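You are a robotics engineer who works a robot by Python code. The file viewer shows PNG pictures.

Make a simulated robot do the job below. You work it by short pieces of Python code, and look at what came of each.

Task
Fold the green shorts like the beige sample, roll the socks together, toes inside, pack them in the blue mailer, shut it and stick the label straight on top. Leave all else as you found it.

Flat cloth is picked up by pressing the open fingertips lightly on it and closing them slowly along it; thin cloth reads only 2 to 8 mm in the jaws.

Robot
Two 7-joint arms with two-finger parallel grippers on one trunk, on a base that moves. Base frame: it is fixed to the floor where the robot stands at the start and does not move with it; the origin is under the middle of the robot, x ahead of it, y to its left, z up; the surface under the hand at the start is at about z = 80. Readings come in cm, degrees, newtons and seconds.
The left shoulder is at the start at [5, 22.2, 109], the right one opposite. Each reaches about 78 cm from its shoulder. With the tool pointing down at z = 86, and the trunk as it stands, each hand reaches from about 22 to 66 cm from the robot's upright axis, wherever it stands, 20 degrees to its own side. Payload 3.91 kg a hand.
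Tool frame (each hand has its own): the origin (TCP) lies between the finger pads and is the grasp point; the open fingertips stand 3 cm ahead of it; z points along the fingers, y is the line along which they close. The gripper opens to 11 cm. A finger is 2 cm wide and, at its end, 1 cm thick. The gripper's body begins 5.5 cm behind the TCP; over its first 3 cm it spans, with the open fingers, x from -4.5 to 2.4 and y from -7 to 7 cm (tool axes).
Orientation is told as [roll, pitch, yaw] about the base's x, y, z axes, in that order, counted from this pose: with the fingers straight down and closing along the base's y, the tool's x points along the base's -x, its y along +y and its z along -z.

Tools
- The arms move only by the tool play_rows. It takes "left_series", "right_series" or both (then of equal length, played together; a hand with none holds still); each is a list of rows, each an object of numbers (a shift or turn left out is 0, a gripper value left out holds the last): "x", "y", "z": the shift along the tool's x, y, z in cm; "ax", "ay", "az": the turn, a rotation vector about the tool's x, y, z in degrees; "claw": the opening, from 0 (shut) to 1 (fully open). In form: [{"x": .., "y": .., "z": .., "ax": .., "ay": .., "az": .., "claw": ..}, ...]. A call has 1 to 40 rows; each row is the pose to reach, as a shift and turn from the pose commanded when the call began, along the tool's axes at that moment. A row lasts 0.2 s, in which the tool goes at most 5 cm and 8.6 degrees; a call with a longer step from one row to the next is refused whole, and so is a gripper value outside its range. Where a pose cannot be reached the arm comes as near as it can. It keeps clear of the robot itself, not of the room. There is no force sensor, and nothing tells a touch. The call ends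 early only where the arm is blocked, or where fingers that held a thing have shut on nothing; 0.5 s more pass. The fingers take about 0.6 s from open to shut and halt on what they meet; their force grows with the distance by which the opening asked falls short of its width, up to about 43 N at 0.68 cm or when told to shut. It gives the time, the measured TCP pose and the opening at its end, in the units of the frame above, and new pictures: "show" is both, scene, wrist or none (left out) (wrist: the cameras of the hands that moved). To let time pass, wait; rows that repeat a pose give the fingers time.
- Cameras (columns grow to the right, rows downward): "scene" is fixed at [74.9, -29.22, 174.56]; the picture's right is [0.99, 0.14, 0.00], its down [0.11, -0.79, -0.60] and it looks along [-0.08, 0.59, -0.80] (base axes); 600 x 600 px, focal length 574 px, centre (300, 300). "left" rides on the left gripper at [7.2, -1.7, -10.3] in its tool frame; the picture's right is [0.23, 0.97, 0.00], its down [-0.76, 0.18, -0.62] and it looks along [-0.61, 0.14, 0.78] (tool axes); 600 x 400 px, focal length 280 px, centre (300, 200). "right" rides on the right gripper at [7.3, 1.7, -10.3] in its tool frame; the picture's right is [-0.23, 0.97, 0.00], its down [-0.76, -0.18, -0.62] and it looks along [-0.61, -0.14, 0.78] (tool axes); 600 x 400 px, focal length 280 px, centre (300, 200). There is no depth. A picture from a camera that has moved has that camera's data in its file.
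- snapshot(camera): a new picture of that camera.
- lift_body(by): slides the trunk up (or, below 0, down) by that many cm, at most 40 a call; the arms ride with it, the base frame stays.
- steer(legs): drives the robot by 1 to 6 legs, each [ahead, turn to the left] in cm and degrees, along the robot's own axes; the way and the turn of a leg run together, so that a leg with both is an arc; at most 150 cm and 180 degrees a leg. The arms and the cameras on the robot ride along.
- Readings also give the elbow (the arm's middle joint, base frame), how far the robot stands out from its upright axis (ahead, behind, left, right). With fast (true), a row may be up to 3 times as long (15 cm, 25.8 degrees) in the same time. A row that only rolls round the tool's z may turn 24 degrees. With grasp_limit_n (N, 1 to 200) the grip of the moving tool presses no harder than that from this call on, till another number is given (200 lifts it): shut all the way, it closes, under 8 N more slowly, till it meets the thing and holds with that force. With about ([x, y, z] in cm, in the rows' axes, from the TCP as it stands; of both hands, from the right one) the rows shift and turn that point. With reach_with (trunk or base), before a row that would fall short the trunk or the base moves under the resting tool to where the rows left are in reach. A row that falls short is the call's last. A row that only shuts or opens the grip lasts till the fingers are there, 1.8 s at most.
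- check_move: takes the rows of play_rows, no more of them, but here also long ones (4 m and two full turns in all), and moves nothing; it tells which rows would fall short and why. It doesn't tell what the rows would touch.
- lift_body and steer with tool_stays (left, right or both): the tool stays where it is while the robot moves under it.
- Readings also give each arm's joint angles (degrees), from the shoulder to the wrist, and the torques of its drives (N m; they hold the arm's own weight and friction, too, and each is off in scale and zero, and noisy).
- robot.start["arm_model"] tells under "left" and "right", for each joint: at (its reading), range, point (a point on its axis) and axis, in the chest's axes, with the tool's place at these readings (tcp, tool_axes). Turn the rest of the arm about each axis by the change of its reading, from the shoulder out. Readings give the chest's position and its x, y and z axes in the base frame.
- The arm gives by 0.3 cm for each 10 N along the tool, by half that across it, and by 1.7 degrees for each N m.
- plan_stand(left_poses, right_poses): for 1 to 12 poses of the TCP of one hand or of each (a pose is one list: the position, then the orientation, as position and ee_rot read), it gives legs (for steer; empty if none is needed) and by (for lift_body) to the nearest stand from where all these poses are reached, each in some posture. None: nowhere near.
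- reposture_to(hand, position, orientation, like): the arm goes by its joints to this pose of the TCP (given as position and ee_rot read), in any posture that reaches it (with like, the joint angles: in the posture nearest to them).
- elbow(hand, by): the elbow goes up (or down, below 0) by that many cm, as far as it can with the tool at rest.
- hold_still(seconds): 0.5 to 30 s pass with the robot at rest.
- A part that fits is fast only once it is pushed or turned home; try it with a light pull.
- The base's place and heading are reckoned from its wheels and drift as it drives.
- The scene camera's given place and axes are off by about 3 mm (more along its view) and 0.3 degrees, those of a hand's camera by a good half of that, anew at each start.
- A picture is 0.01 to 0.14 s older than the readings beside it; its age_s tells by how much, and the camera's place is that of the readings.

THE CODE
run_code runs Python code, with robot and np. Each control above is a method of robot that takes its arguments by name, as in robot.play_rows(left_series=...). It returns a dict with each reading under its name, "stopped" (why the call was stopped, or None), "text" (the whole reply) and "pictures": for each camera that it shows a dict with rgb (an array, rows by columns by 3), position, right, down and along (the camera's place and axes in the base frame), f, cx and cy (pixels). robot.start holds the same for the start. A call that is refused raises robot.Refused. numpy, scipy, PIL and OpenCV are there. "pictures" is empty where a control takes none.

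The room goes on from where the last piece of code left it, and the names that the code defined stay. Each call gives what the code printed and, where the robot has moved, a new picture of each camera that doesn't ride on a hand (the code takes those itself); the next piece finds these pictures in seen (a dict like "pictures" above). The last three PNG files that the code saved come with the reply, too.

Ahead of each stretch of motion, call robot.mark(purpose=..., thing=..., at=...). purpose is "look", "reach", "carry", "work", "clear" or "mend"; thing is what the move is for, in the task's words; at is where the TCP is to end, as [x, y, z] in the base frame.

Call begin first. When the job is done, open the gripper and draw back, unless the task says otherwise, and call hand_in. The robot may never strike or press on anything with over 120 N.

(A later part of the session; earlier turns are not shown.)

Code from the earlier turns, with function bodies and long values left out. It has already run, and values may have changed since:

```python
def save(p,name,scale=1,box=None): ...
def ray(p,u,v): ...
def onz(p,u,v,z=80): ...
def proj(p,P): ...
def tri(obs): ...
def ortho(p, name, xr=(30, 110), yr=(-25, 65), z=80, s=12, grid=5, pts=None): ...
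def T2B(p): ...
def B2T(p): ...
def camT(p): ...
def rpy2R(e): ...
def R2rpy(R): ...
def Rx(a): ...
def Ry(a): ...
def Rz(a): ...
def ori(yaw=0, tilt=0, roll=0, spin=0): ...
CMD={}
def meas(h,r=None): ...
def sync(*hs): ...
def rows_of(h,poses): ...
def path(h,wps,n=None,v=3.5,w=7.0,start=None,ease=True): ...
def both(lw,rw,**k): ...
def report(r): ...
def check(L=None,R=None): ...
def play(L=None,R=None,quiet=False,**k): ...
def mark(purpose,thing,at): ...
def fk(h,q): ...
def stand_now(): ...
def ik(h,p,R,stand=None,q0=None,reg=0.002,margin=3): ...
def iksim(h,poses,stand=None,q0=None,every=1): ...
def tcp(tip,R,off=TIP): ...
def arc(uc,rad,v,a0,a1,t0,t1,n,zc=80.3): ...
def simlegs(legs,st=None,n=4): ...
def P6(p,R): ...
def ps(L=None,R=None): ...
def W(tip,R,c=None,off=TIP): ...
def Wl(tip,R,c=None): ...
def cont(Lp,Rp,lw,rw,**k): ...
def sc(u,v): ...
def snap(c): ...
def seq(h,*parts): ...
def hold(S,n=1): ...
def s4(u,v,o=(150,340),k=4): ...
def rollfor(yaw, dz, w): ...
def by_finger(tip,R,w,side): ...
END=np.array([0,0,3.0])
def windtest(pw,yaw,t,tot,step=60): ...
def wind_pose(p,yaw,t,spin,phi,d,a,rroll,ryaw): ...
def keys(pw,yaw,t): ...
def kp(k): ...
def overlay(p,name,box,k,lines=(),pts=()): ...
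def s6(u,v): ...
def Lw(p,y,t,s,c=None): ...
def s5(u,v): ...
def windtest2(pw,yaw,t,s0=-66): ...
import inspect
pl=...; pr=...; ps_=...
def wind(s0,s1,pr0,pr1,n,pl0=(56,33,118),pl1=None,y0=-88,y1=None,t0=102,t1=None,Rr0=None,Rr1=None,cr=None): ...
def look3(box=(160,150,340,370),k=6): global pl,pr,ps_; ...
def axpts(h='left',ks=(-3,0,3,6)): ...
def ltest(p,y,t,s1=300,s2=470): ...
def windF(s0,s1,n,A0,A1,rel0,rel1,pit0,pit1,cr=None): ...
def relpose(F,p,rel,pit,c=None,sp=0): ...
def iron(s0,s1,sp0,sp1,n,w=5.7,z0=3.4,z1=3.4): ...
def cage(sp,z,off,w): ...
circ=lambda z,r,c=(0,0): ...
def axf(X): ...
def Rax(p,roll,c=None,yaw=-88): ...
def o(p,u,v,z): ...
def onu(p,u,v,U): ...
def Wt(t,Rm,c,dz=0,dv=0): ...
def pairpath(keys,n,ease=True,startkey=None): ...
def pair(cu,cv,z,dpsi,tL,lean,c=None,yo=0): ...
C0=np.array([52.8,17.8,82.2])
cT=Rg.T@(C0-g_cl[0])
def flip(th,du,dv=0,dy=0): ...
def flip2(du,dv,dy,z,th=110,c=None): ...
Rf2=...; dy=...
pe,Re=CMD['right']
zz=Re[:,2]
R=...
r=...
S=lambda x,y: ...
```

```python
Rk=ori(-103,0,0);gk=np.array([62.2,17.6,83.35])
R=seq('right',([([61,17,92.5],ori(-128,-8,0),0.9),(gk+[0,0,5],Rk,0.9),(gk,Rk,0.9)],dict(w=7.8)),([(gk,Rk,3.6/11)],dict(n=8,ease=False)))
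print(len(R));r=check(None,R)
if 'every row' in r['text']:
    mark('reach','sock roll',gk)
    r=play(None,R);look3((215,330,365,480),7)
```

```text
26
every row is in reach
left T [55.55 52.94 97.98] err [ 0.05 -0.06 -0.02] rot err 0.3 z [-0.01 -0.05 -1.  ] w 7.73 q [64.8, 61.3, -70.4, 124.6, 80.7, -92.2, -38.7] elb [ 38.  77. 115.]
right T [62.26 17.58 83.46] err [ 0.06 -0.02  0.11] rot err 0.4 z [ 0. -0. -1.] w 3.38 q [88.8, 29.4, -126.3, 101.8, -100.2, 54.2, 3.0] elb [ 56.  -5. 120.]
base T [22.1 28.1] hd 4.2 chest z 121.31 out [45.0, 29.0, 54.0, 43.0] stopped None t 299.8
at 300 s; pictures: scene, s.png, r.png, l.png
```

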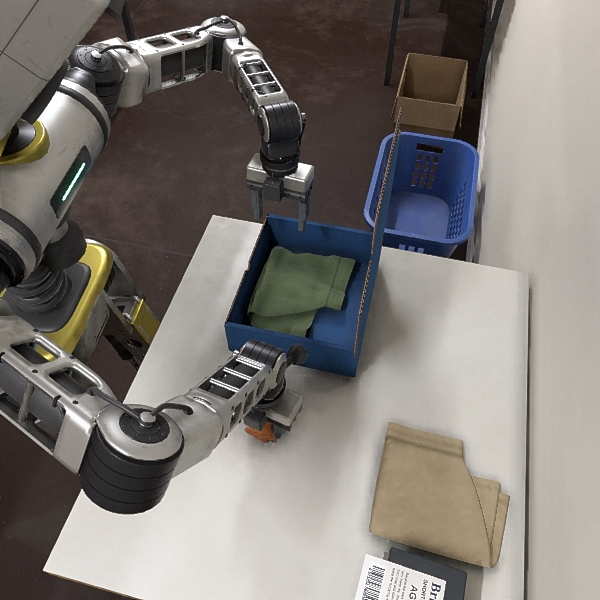

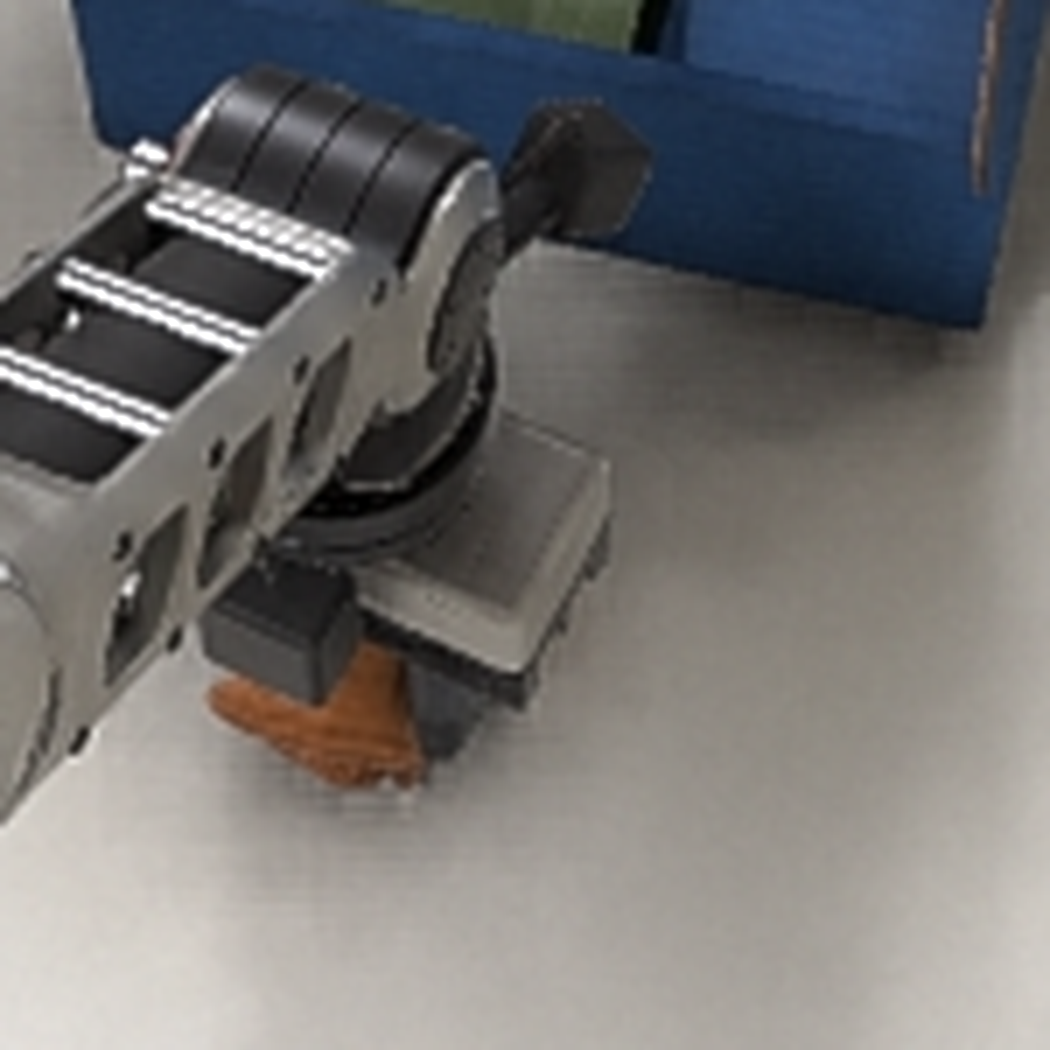

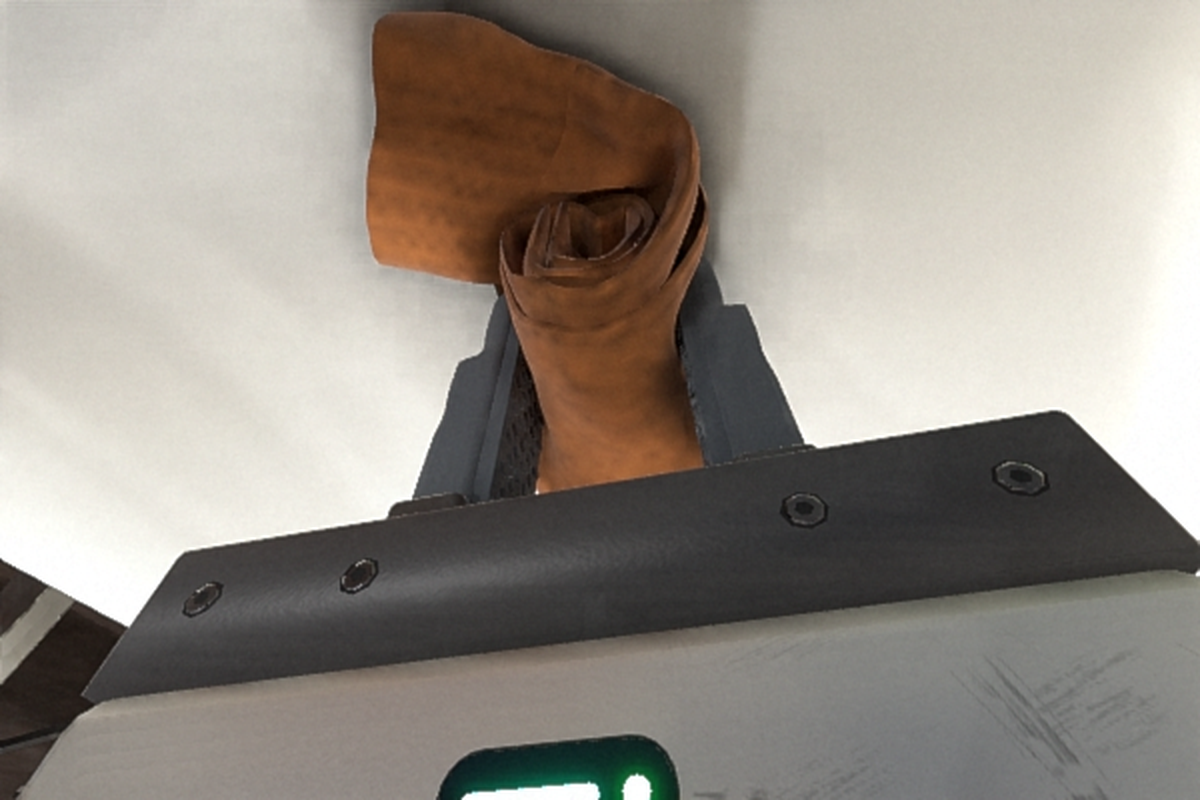

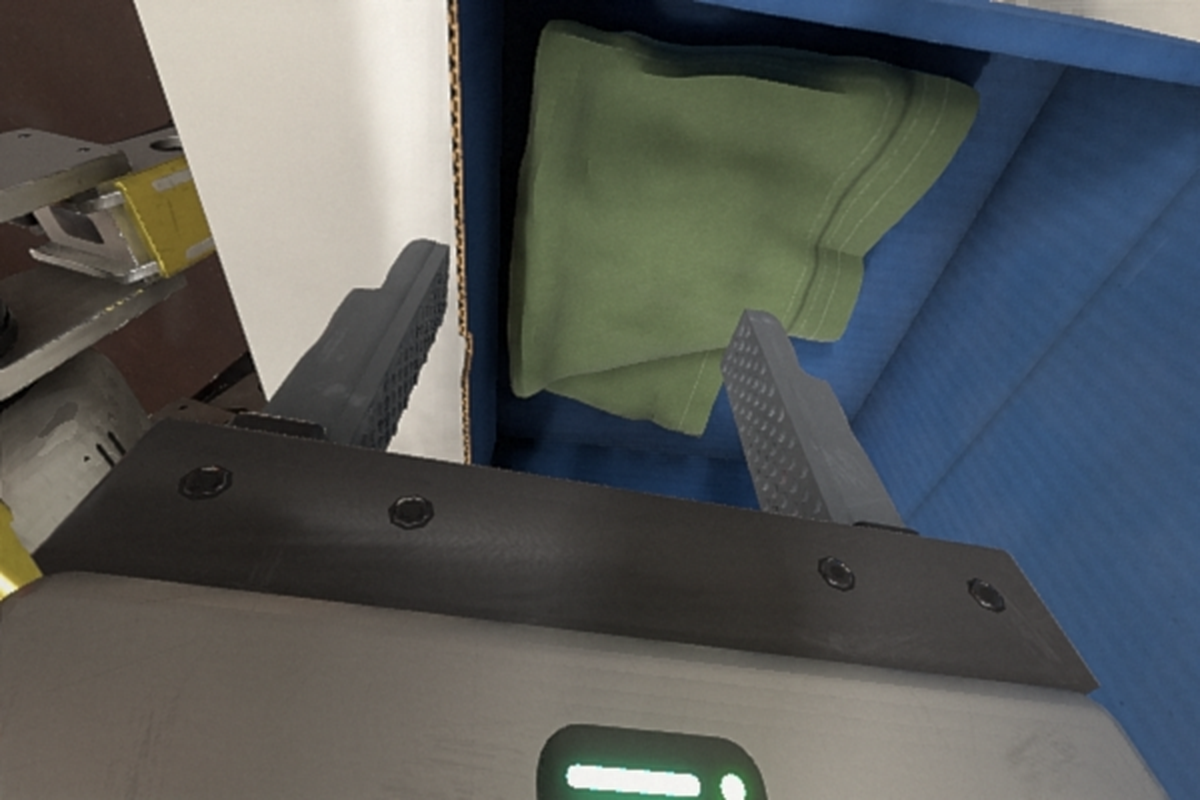

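```python
Rz_=ori(-92,0,14)
R=seq('right',([([62.3,18.5,90],Rk,None),([63,25,98],ori(-98,0,0),None),([64,36,97.5],ori(-93,0,0),None),([65,38.3,90],ori(-92,0,2),None),([66.3,38.3,86],ori(-92,0,6),None),([68.3,38.3,84.6],Rz_,None)],dict(n=22)))
L=path('left',[([57,55,108],ori(-92,0,20),0.9),([61,53.5,121],ori(-90,0,50),1.0)],n=14)
r=check(L+[L[-1]]*8,R)
if 'every row' in r['text']:
    mark('carry','sock roll',R[-1][0])
    r=play(L,R);look3((215,200,415,400),5)
```

```text
every row is in reach
left T [ 61.17  53.49 120.94] err [ 0.17 -0.01 -0.06] rot err 0.1 z [ 0.76  0.   -0.64] w 10.92 q [84.9, 65.6, -52.2, 138.3, 67.6, -92.6, -28.3] elb [ 37.  78. 121.]
right T [68.29 38.25 84.69] err [-0.01 -0.05  0.09] rot err 0.5 z [ 0.25 -0.   -0.97] w 3.42 q [86.3, -8.7, -123.8, 68.4, -97.4, 56.7, 0.9] elb [ 57.  15. 118.]
base T [22.1 28.1] hd 4.2 chest z 121.13 out [51.0, 29.0, 55.0, 29.0] stopped None t 304.5
at 305 s; pictures: scene, s.png, r.png, l.png
```

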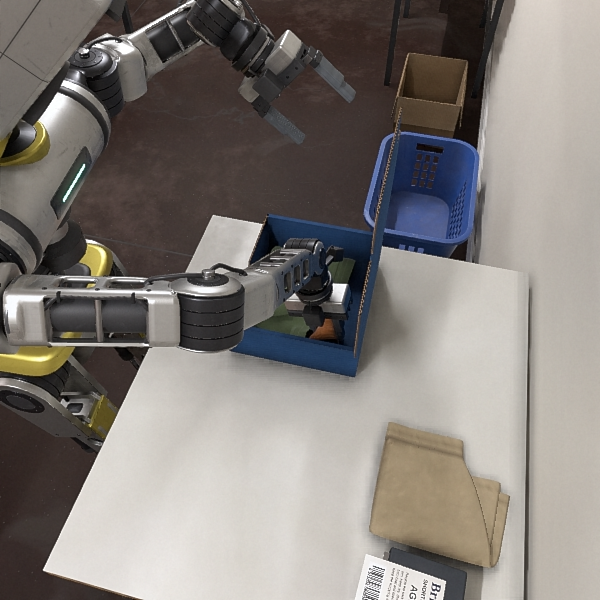

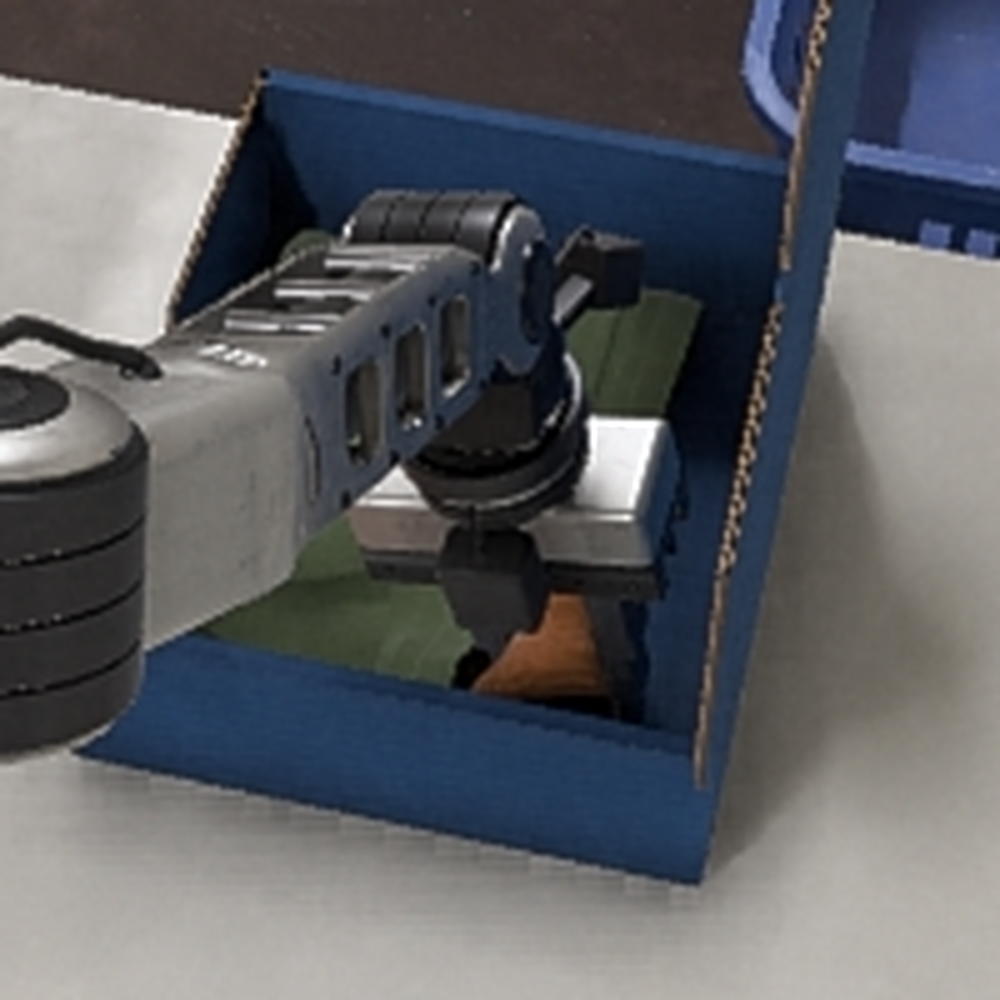

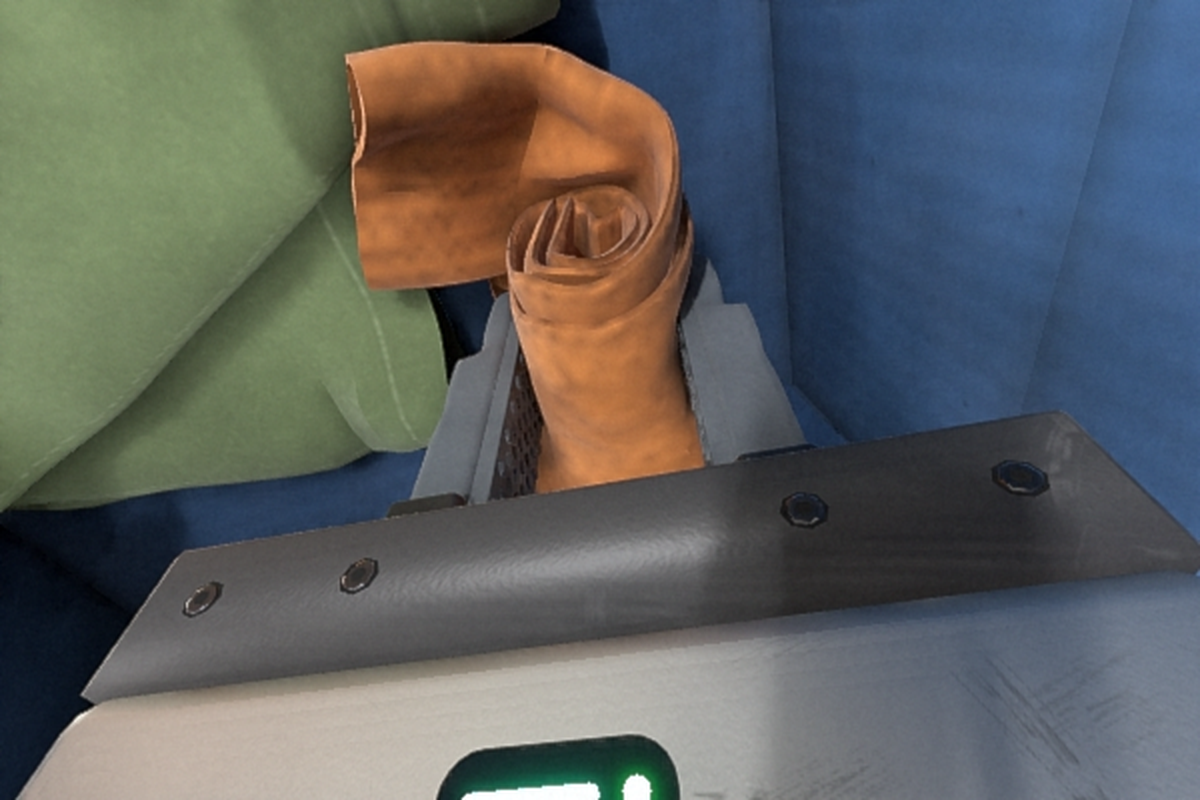

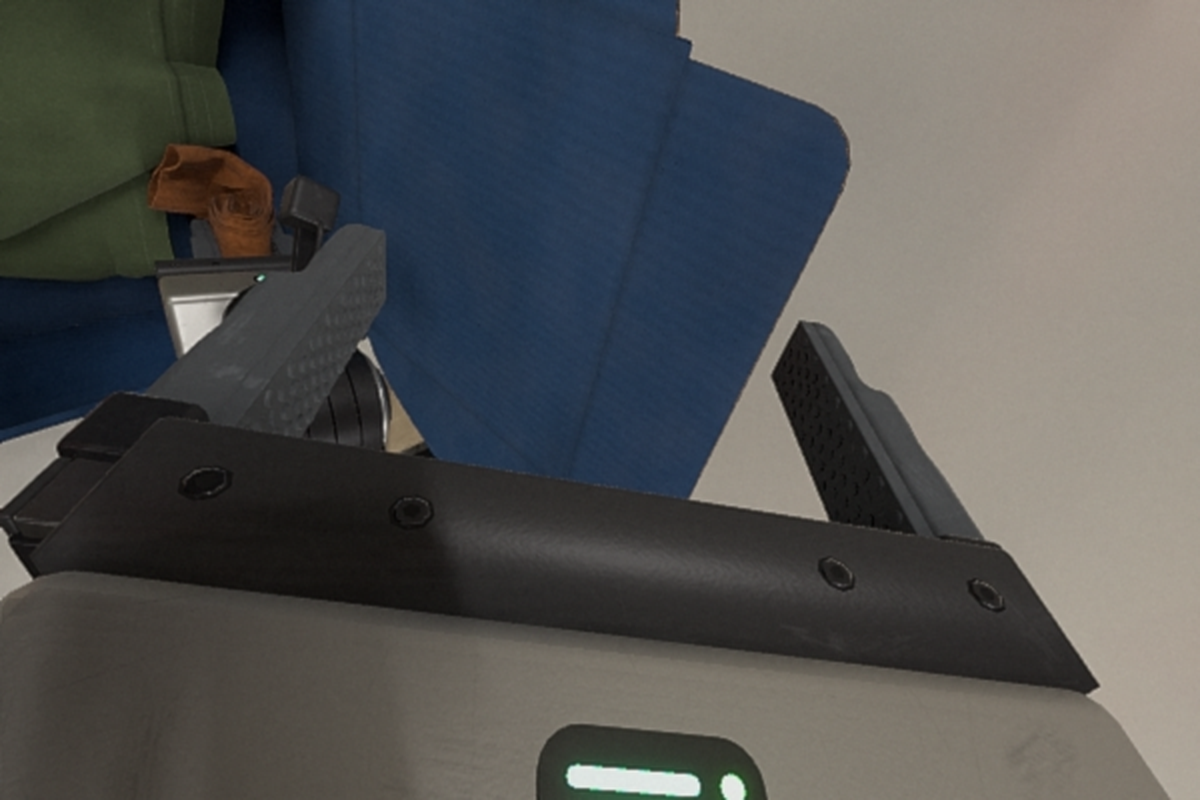

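```python
pe,Re=CMD['right']
mark('clear','sock roll',[66,37,97])
R=[(pe+np.array([0,0,dz]),ori(-92,0,ro),c/11) for dz,ro,c in [(-0.2,14,3.9),(-0.2,14,4.5),(-0.1,14,5.2),(0.1,13,6.0),(0.3,13,6.8),(0.5,13,7.5)]]
R+=path('right',[(pe+np.array([-0.3,0,4]),ori(-92,0,12),7.8/11),([66.5,37.5,96.5],ori(-92,0,10),7.8/11)],start=R[-1],n=7)
r=play(None,R);look3((215,200,415,400),5)
```

```text
left T [ 61.18  53.48 120.94] err [ 0.18 -0.02 -0.06] rot err 0.1 z [ 0.76  0.   -0.64] w 10.92 q [84.9, 65.6, -52.2, 138.3, 67.6, -92.5, -28.3] elb [ 37.  78. 121.]
right T [66.4  37.48 96.58] err [-0.1  -0.02  0.08] rot err 0.5 z [ 0.18 -0.01 -0.98] w 7.81 q [100.0, -1.7, -113.6, 82.0, -87.0, 67.9, -0.9] elb [ 58.  11. 125.]
base T [22.1 28.1] hd 4.2 chest z 121.13 out [50.0, 29.0, 55.0, 29.0] stopped None t 307.6
at 308 s; pictures: scene, s.png, r.png, l.png
```

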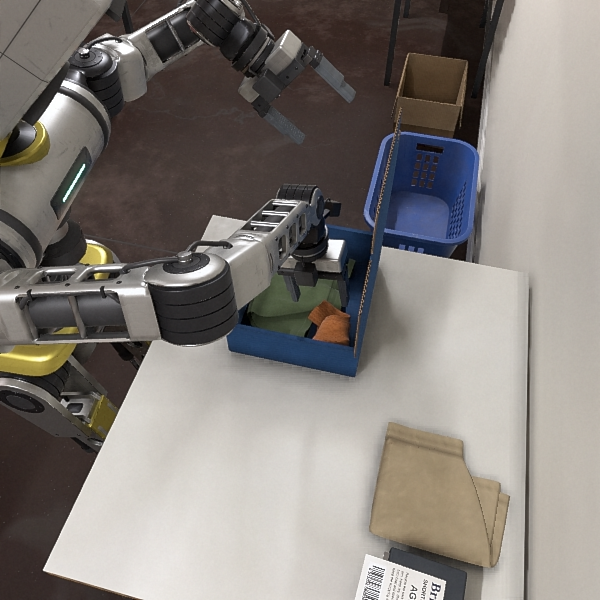

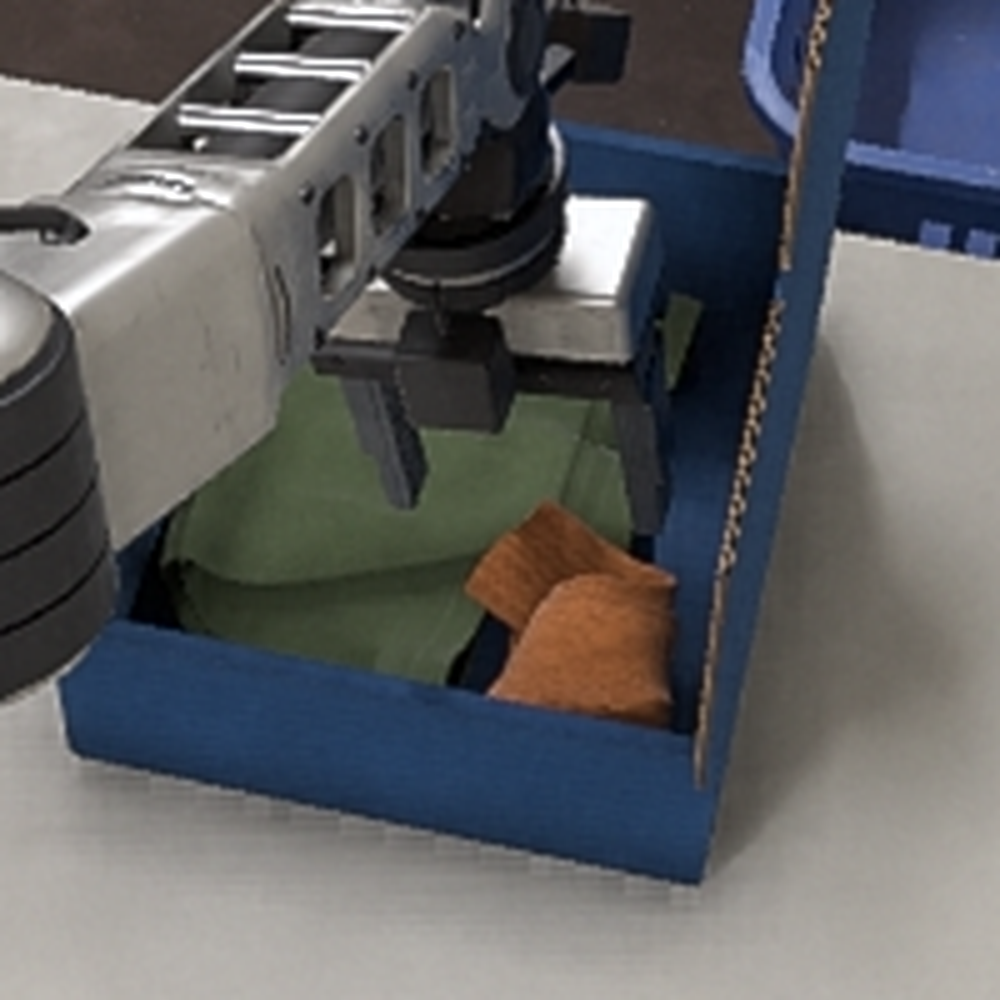

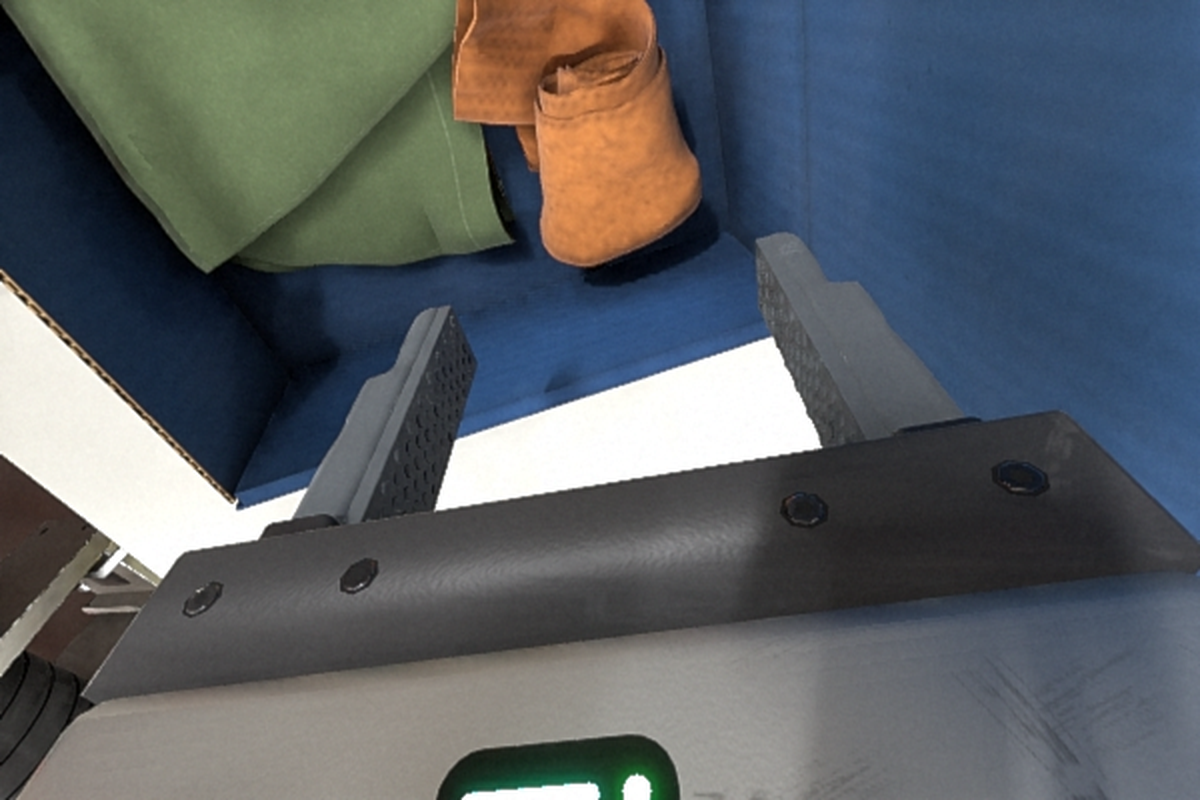

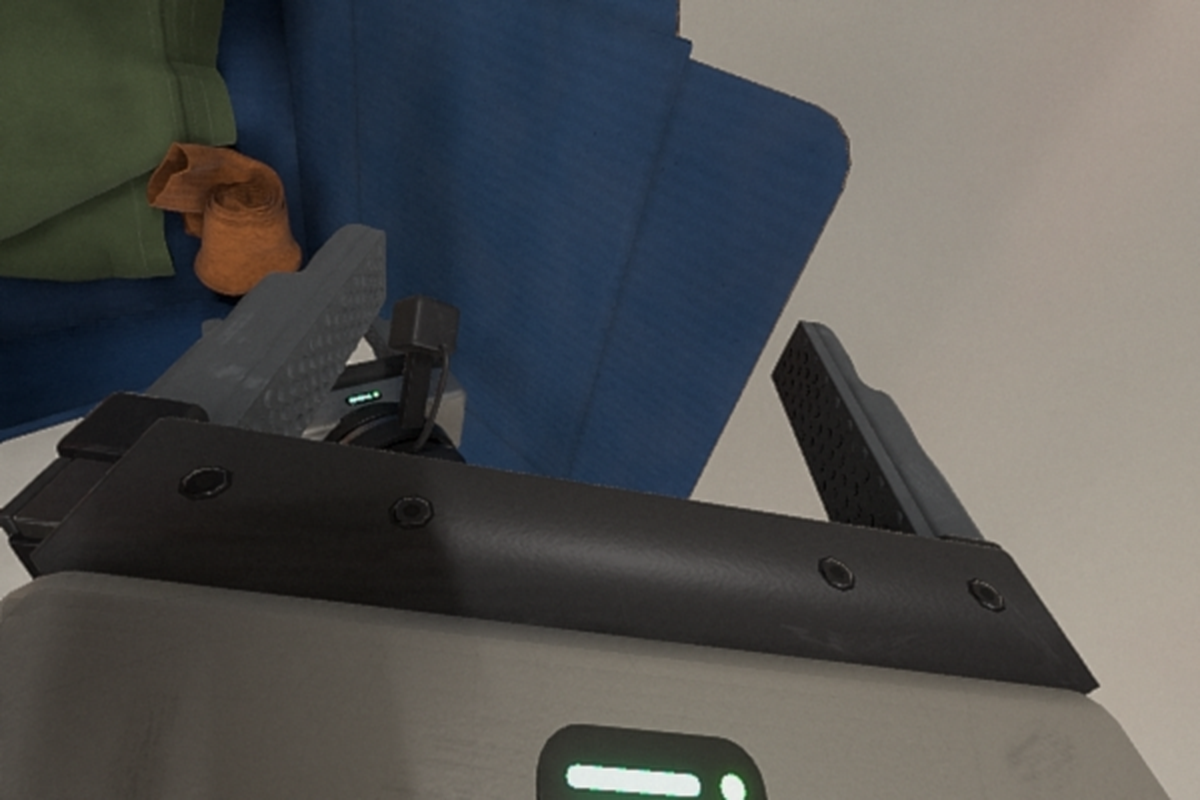

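```python
save(pl,'l.png',10,(60,55,170,160))
for nm,(x,y) in dict(creaseL=(690,57),cornerLid=(691,42),wingtop=(678,36),flapL1=(810,103),flapL2=(838,120),flapL3=(850,150),flapL4=(846,178),flaptop=(690,497),crease2=(570,470),hinge1=(355,60),hinge2=(358,200),wingcrease1=(678,36),wingcrease2=(620,10),rc1=(390,320),rc2=(540,470),wr1=(372,345),wr2=(428,455)).items():
    print(nm,np.round(onu(pl,x/2,y/2,74.7),2))
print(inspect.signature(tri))
X,e=tri([(pl,424,80),(ps_,401,109)]);print('flap corner',X,e)
```

```text
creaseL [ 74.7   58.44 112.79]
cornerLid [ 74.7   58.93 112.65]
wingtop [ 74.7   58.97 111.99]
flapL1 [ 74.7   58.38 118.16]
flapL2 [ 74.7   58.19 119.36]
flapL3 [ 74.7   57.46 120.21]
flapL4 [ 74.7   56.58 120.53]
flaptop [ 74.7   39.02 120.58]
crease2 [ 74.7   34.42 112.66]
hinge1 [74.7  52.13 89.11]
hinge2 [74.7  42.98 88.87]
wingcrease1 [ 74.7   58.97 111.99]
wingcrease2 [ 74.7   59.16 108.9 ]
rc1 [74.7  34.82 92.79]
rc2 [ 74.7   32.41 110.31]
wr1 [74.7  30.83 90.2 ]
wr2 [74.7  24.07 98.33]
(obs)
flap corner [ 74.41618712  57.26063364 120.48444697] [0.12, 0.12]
at 308 s; pictures: l.png
```

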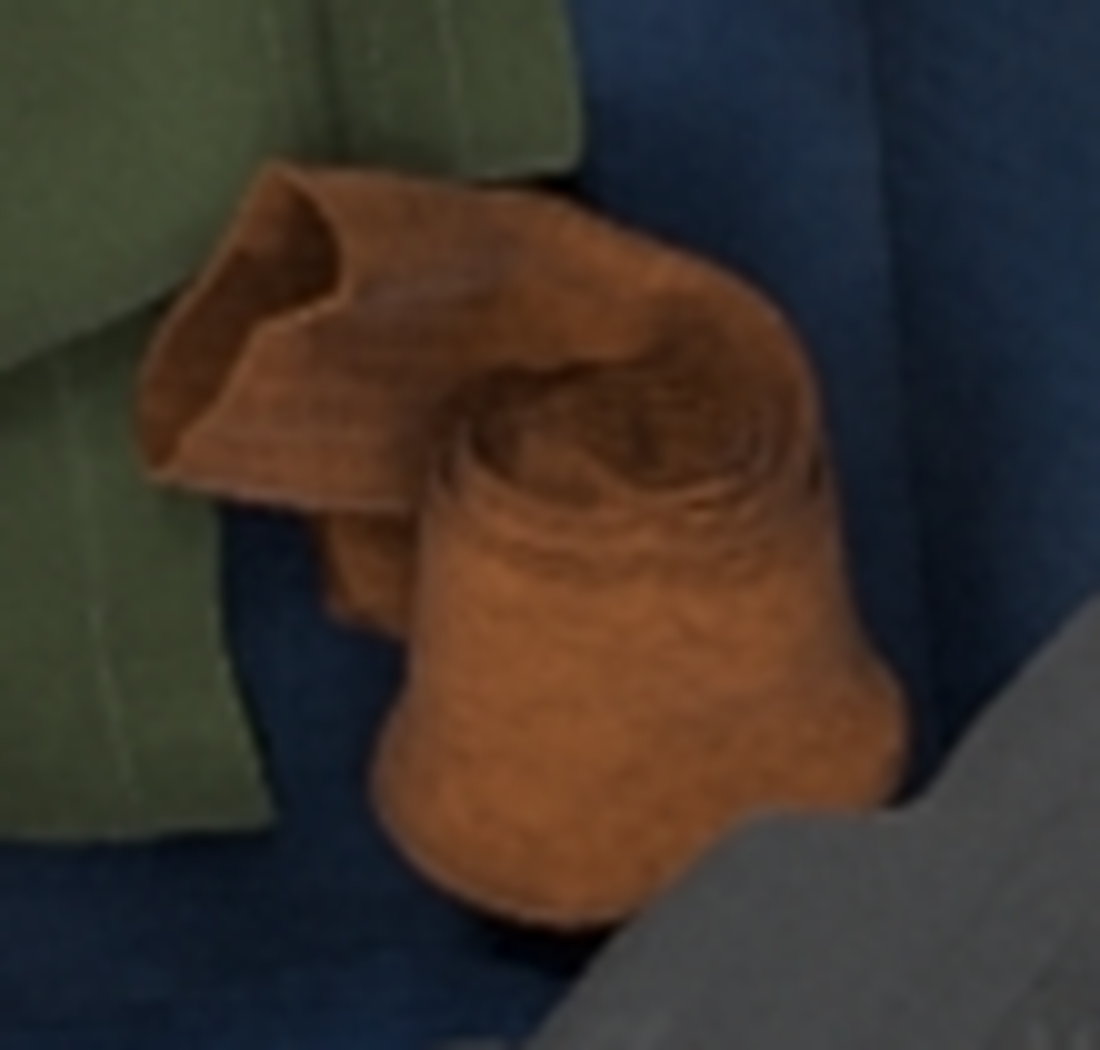

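```python
Cc=np.array([74.8,47.0,112.7])
def LF(lean,nc,a,w):
    Rm=ori(-90,0,lean);return W(Cc+Rm[:,1]*nc+Rm[:,2]*a,Rm,w/11,END)
def LP(beta,d,lean,w):
    b=np.radians(beta);P=Cc+d*np.array([-np.sin(b),0,np.cos(b)])+0.2*np.array([np.cos(b),0,np.sin(b)])
    return W(P,ori(-90,0,lean),w/11,np.array([0,w/2,3]))
La=path('left',[LF(50,1.3,-6,11),LF(50,1.3,2.2,11)],n=12)
Lb=path('left',[LF(50,0.9,1.3,8),LF(50,0.6,0.3,5),LF(51,0.3,-0.5,2.5),LF(54,0.1,-1.0,1.4)],start=La[-1],n=9,ease=False)
Lc=path('left',[LF(68,0.1,-1.5,1.4),LF(84,0.1,-2.2,1.4)],start=Lb[-1],n=6,ease=False)
Ld=path('left',[LP(85,4.0,84,3),LP(97,5.0,84,5),LP(115,5.3,84,5),LP(135,5.3,84,5)],start=Lc[-1],n=10)
RW0=ori(-130,-90,0)
Ra=path('right',[([64,29,100],ori(-105,-25,5),0.85),([62.5,19,105],RW0,1.0)],w=7.8)
print(len(Ra));La=[(CMD['left'][0],CMD['left'][1],None)]*(len(Ra)-12)+La
r=check(La+Lb+Lc,Ra+[Ra[-1]]*15)
r=check((La+Lb+Lc+Ld)[1::2],(Ra+[Ra[-1]]*25)[1::2])
q=iksim('left',La+Lb+Lc+Ld,every=6);q=iksim('right',Ra,every=6)
```

```text
16
every row is in reach
every row is in reach
left 0 [ 61.   53.5 121. ] [ 85  66 -52 139  68 -93 -28] 0.0 0.0 elb [ 37.  78. 121.] wr [ 46.  54. 133.]
left 6 [ 63.6  50.3 120.8] [ 86  56 -56 134  62 -96 -25] 0.0 0.0 elb [ 42.  76. 121.] wr [ 49.  50. 133.]
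left 12 [ 72.4  47.  117. ] [ 83  44 -65 118  49 -88 -28] 0.0 0.0 elb [ 46.  72. 119.] wr [ 58.  47. 129.]
left 18 [ 74.   47.  114.5] [ 80  43 -67 116  46 -84 -29] 0.0 0.0 elb [ 47.  71. 118.] wr [ 59.  47. 127.]
left 24 [ 71.6  47.  115.1] [ 79  46 -67 123  42 -85 -25] 0.0 0.0 elb [ 45.  72. 118.] wr [ 56.  47. 126.]
left 30 [ 69.6  47.  113.3] [ 63  52 -75 135  -8 -76  -8] 0.0 0.0 elb [ 42.  74. 113.] wr [ 51.  47. 115.]
left 36 [ 67.3  47.  111.6] [ 60  54 -78 139 -14 -78  -6] 0.0 0.0 elb [ 40.  75. 112.] wr [ 48.  47. 114.]
left 40 [ 67.7  47.  106.9] [ 54  53 -82 134 -23 -75  -1] 0.0 0.0 elb [ 40.  74. 110.] wr [ 49.  47. 109.]
right 0 [66.4 37.1 96.7] [ 100    0 -113   83  -87   67    0] 0.0 0.0 elb [ 58.  10. 126.] wr [ 63.  37. 115.]
right 6 [ 63.5  26.5 101.2] [  99   43 -111  123 -113   41   25] 0.0 0.0 elb [ 53. -11. 124.] wr [ 58.  16. 116.]
right 12 [ 62.5  19.6 104.5] [  15   65  -41  135 -161   14   35] 0.0 0.0 elb [ 36. -20. 108.] wr [ 51.   5. 108.]
right 15 [ 62.5  19.  105. ] [  -2   56  -26  133 -161    6   28] 0.0 0.0 elb [ 32. -18. 104.] wr [ 50.   4. 105.]
at 308 s; pictures: scene
```

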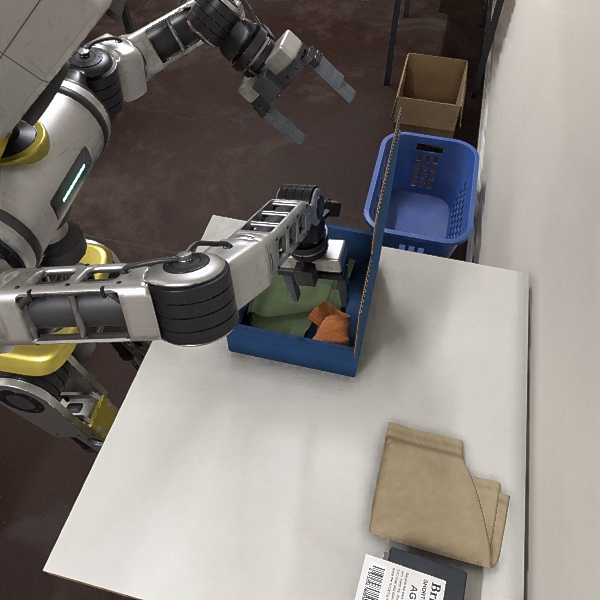

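```python
RW0=ori(-122,-90,0)
Ra=path('right',[([64,29,100],ori(-103,-25,5),0.85),([64.5,18.5,105],RW0,1.0)],w=7.8)
La=path('left',[LF(50,1.3,-6,11),LF(50,1.3,2.2,11)],n=10)
La=[(CMD['left'][0],CMD['left'][1],None)]*(len(Ra)-10)+La
r=check(La,Ra)
if 'every row' in r['text']:
    mark('reach','mailer front flap',La[-1][0])
    r=play(La,Ra);look3((260,50,460,300),4.5)
```

```text
every row is in reach
left T [ 75.18  46.97 114.08] err [ 0.16 -0.03 -0.13] rot err 0.0 z [ 0.77  0.   -0.64] w 10.92 q [80.3, 42.5, -68.2, 112.7, 45.0, -82.4, -29.4] elb [ 47.  71. 118.]
right T [ 64.42  18.49 105.08] err [-0.08 -0.01  0.08] rot err 0.6 z [0.52 0.85 0.  ] w 10.86 q [21.2, 66.8, -48.3, 124.9, -149.7, -7.6, 26.8] elb [ 37. -20. 109.]
base T [22.1 28.1] hd 4.2 chest z 121.23 out [61.0, 29.0, 48.0, 56.0] stopped None t 311.3
at 311 s; pictures: scene, s.png, r.png, l.png
```

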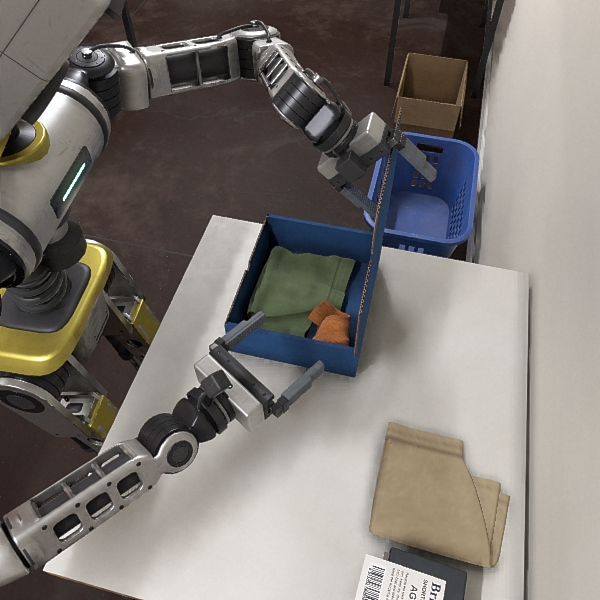

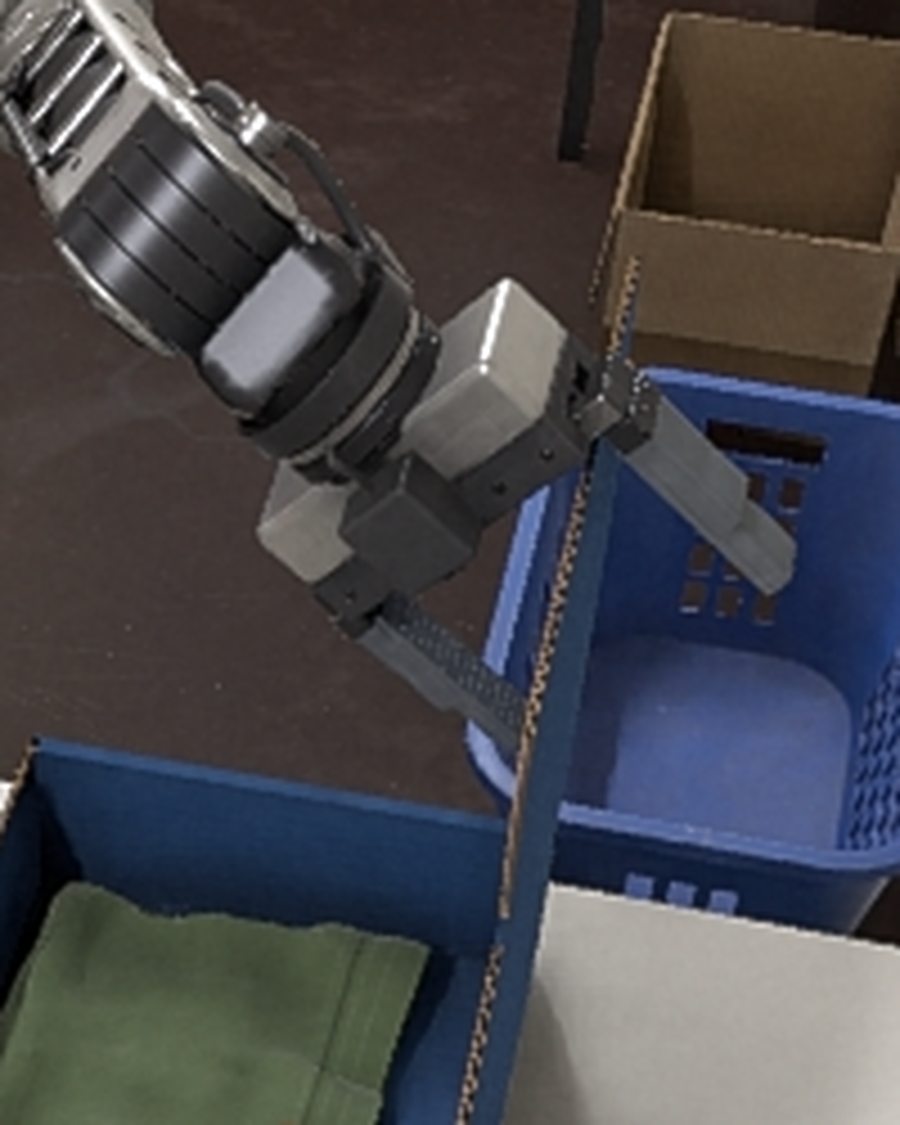

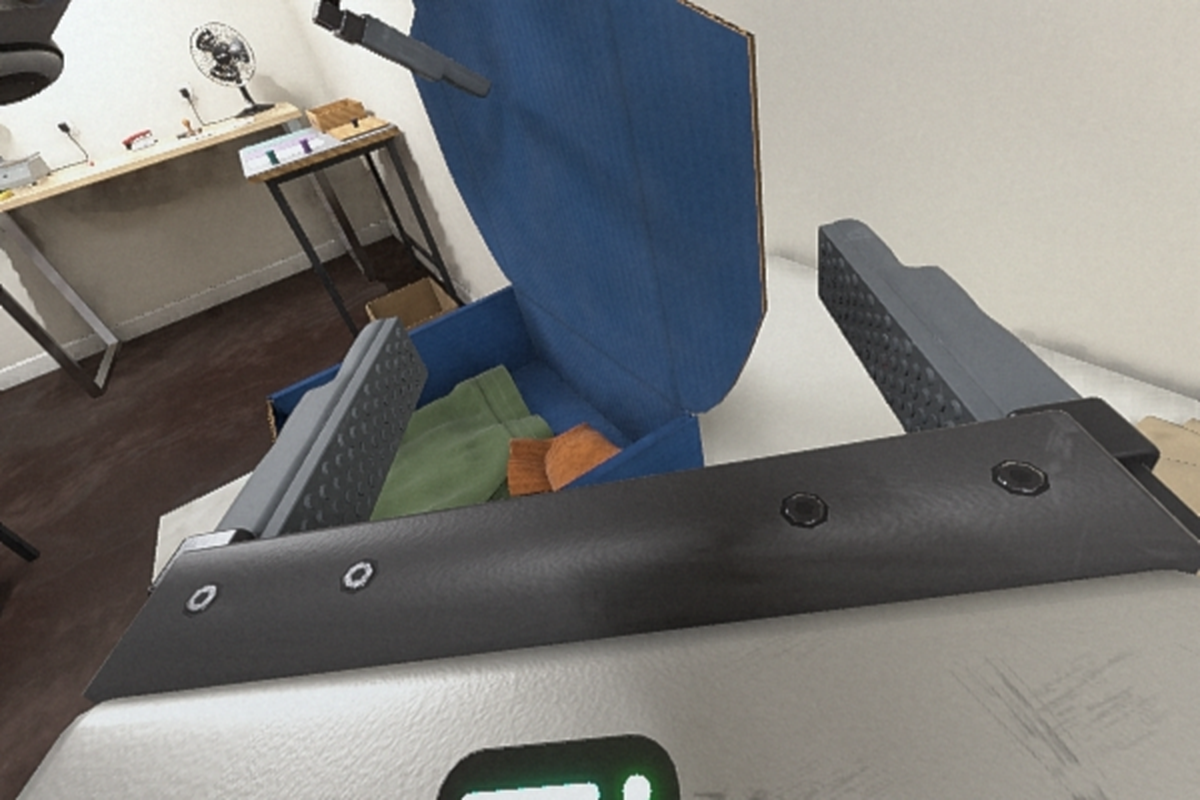

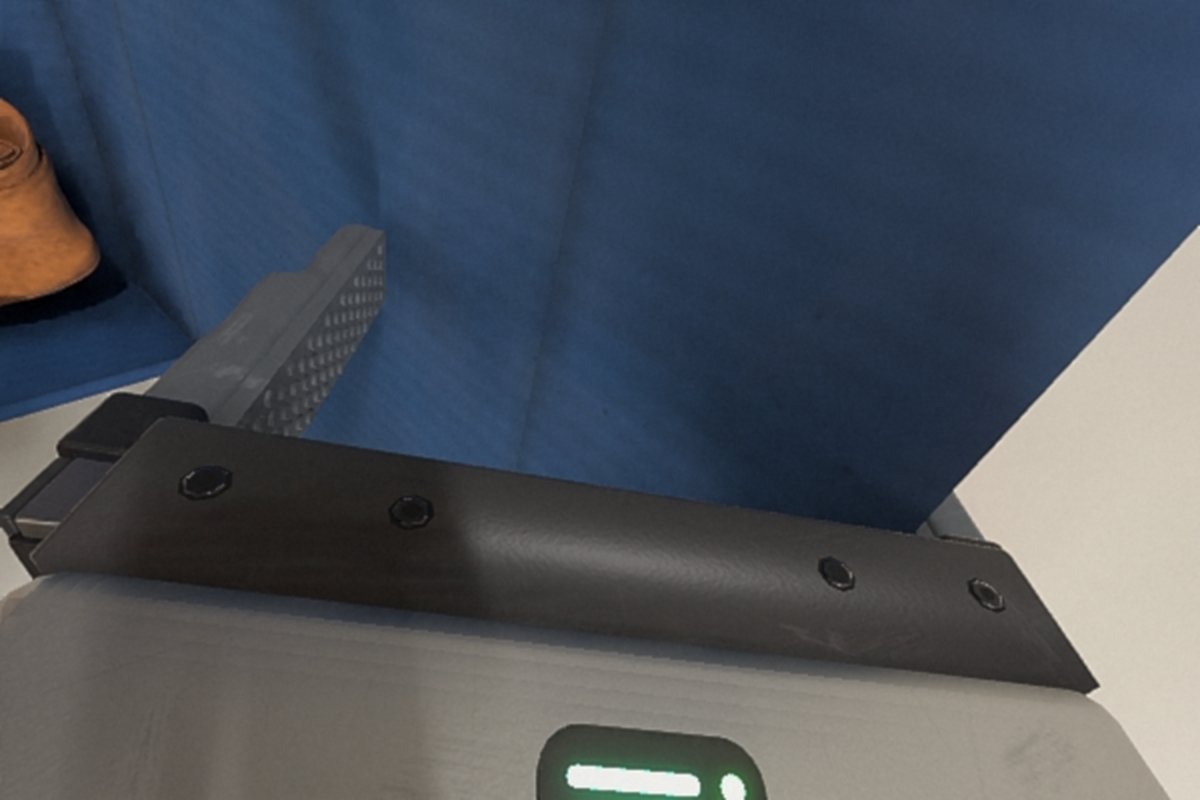

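```python
mark('work','mailer front flap',Ld[-1][0])
r=play(Lb+Lc,None);look3((260,50,460,400),3.3)
```

```text
left T [ 69.82  46.92 113.26] err [ 0.18 -0.08 -0.08] rot err 0.8 z [ 0.99 -0.   -0.12] w 1.39 q [63.6, 52.1, -75.4, 134.4, -7.4, -75.9, -8.4] elb [ 42.  74. 113.]
right T [ 64.44  18.5  105.07] err [-0.06 -0.    0.07] rot err 0.6 z [ 0.52  0.85 -0.  ] w 10.86 q [21.3, 66.8, -48.3, 125.0, -149.7, -7.5, 26.9] elb [ 37. -20. 109.]
base T [22.1 28.1] hd 4.2 chest z 121.23 out [52.0, 29.0, 51.0, 56.0] stopped None t 314.8
at 315 s; pictures: scene, s.png, r.png, l.png
```

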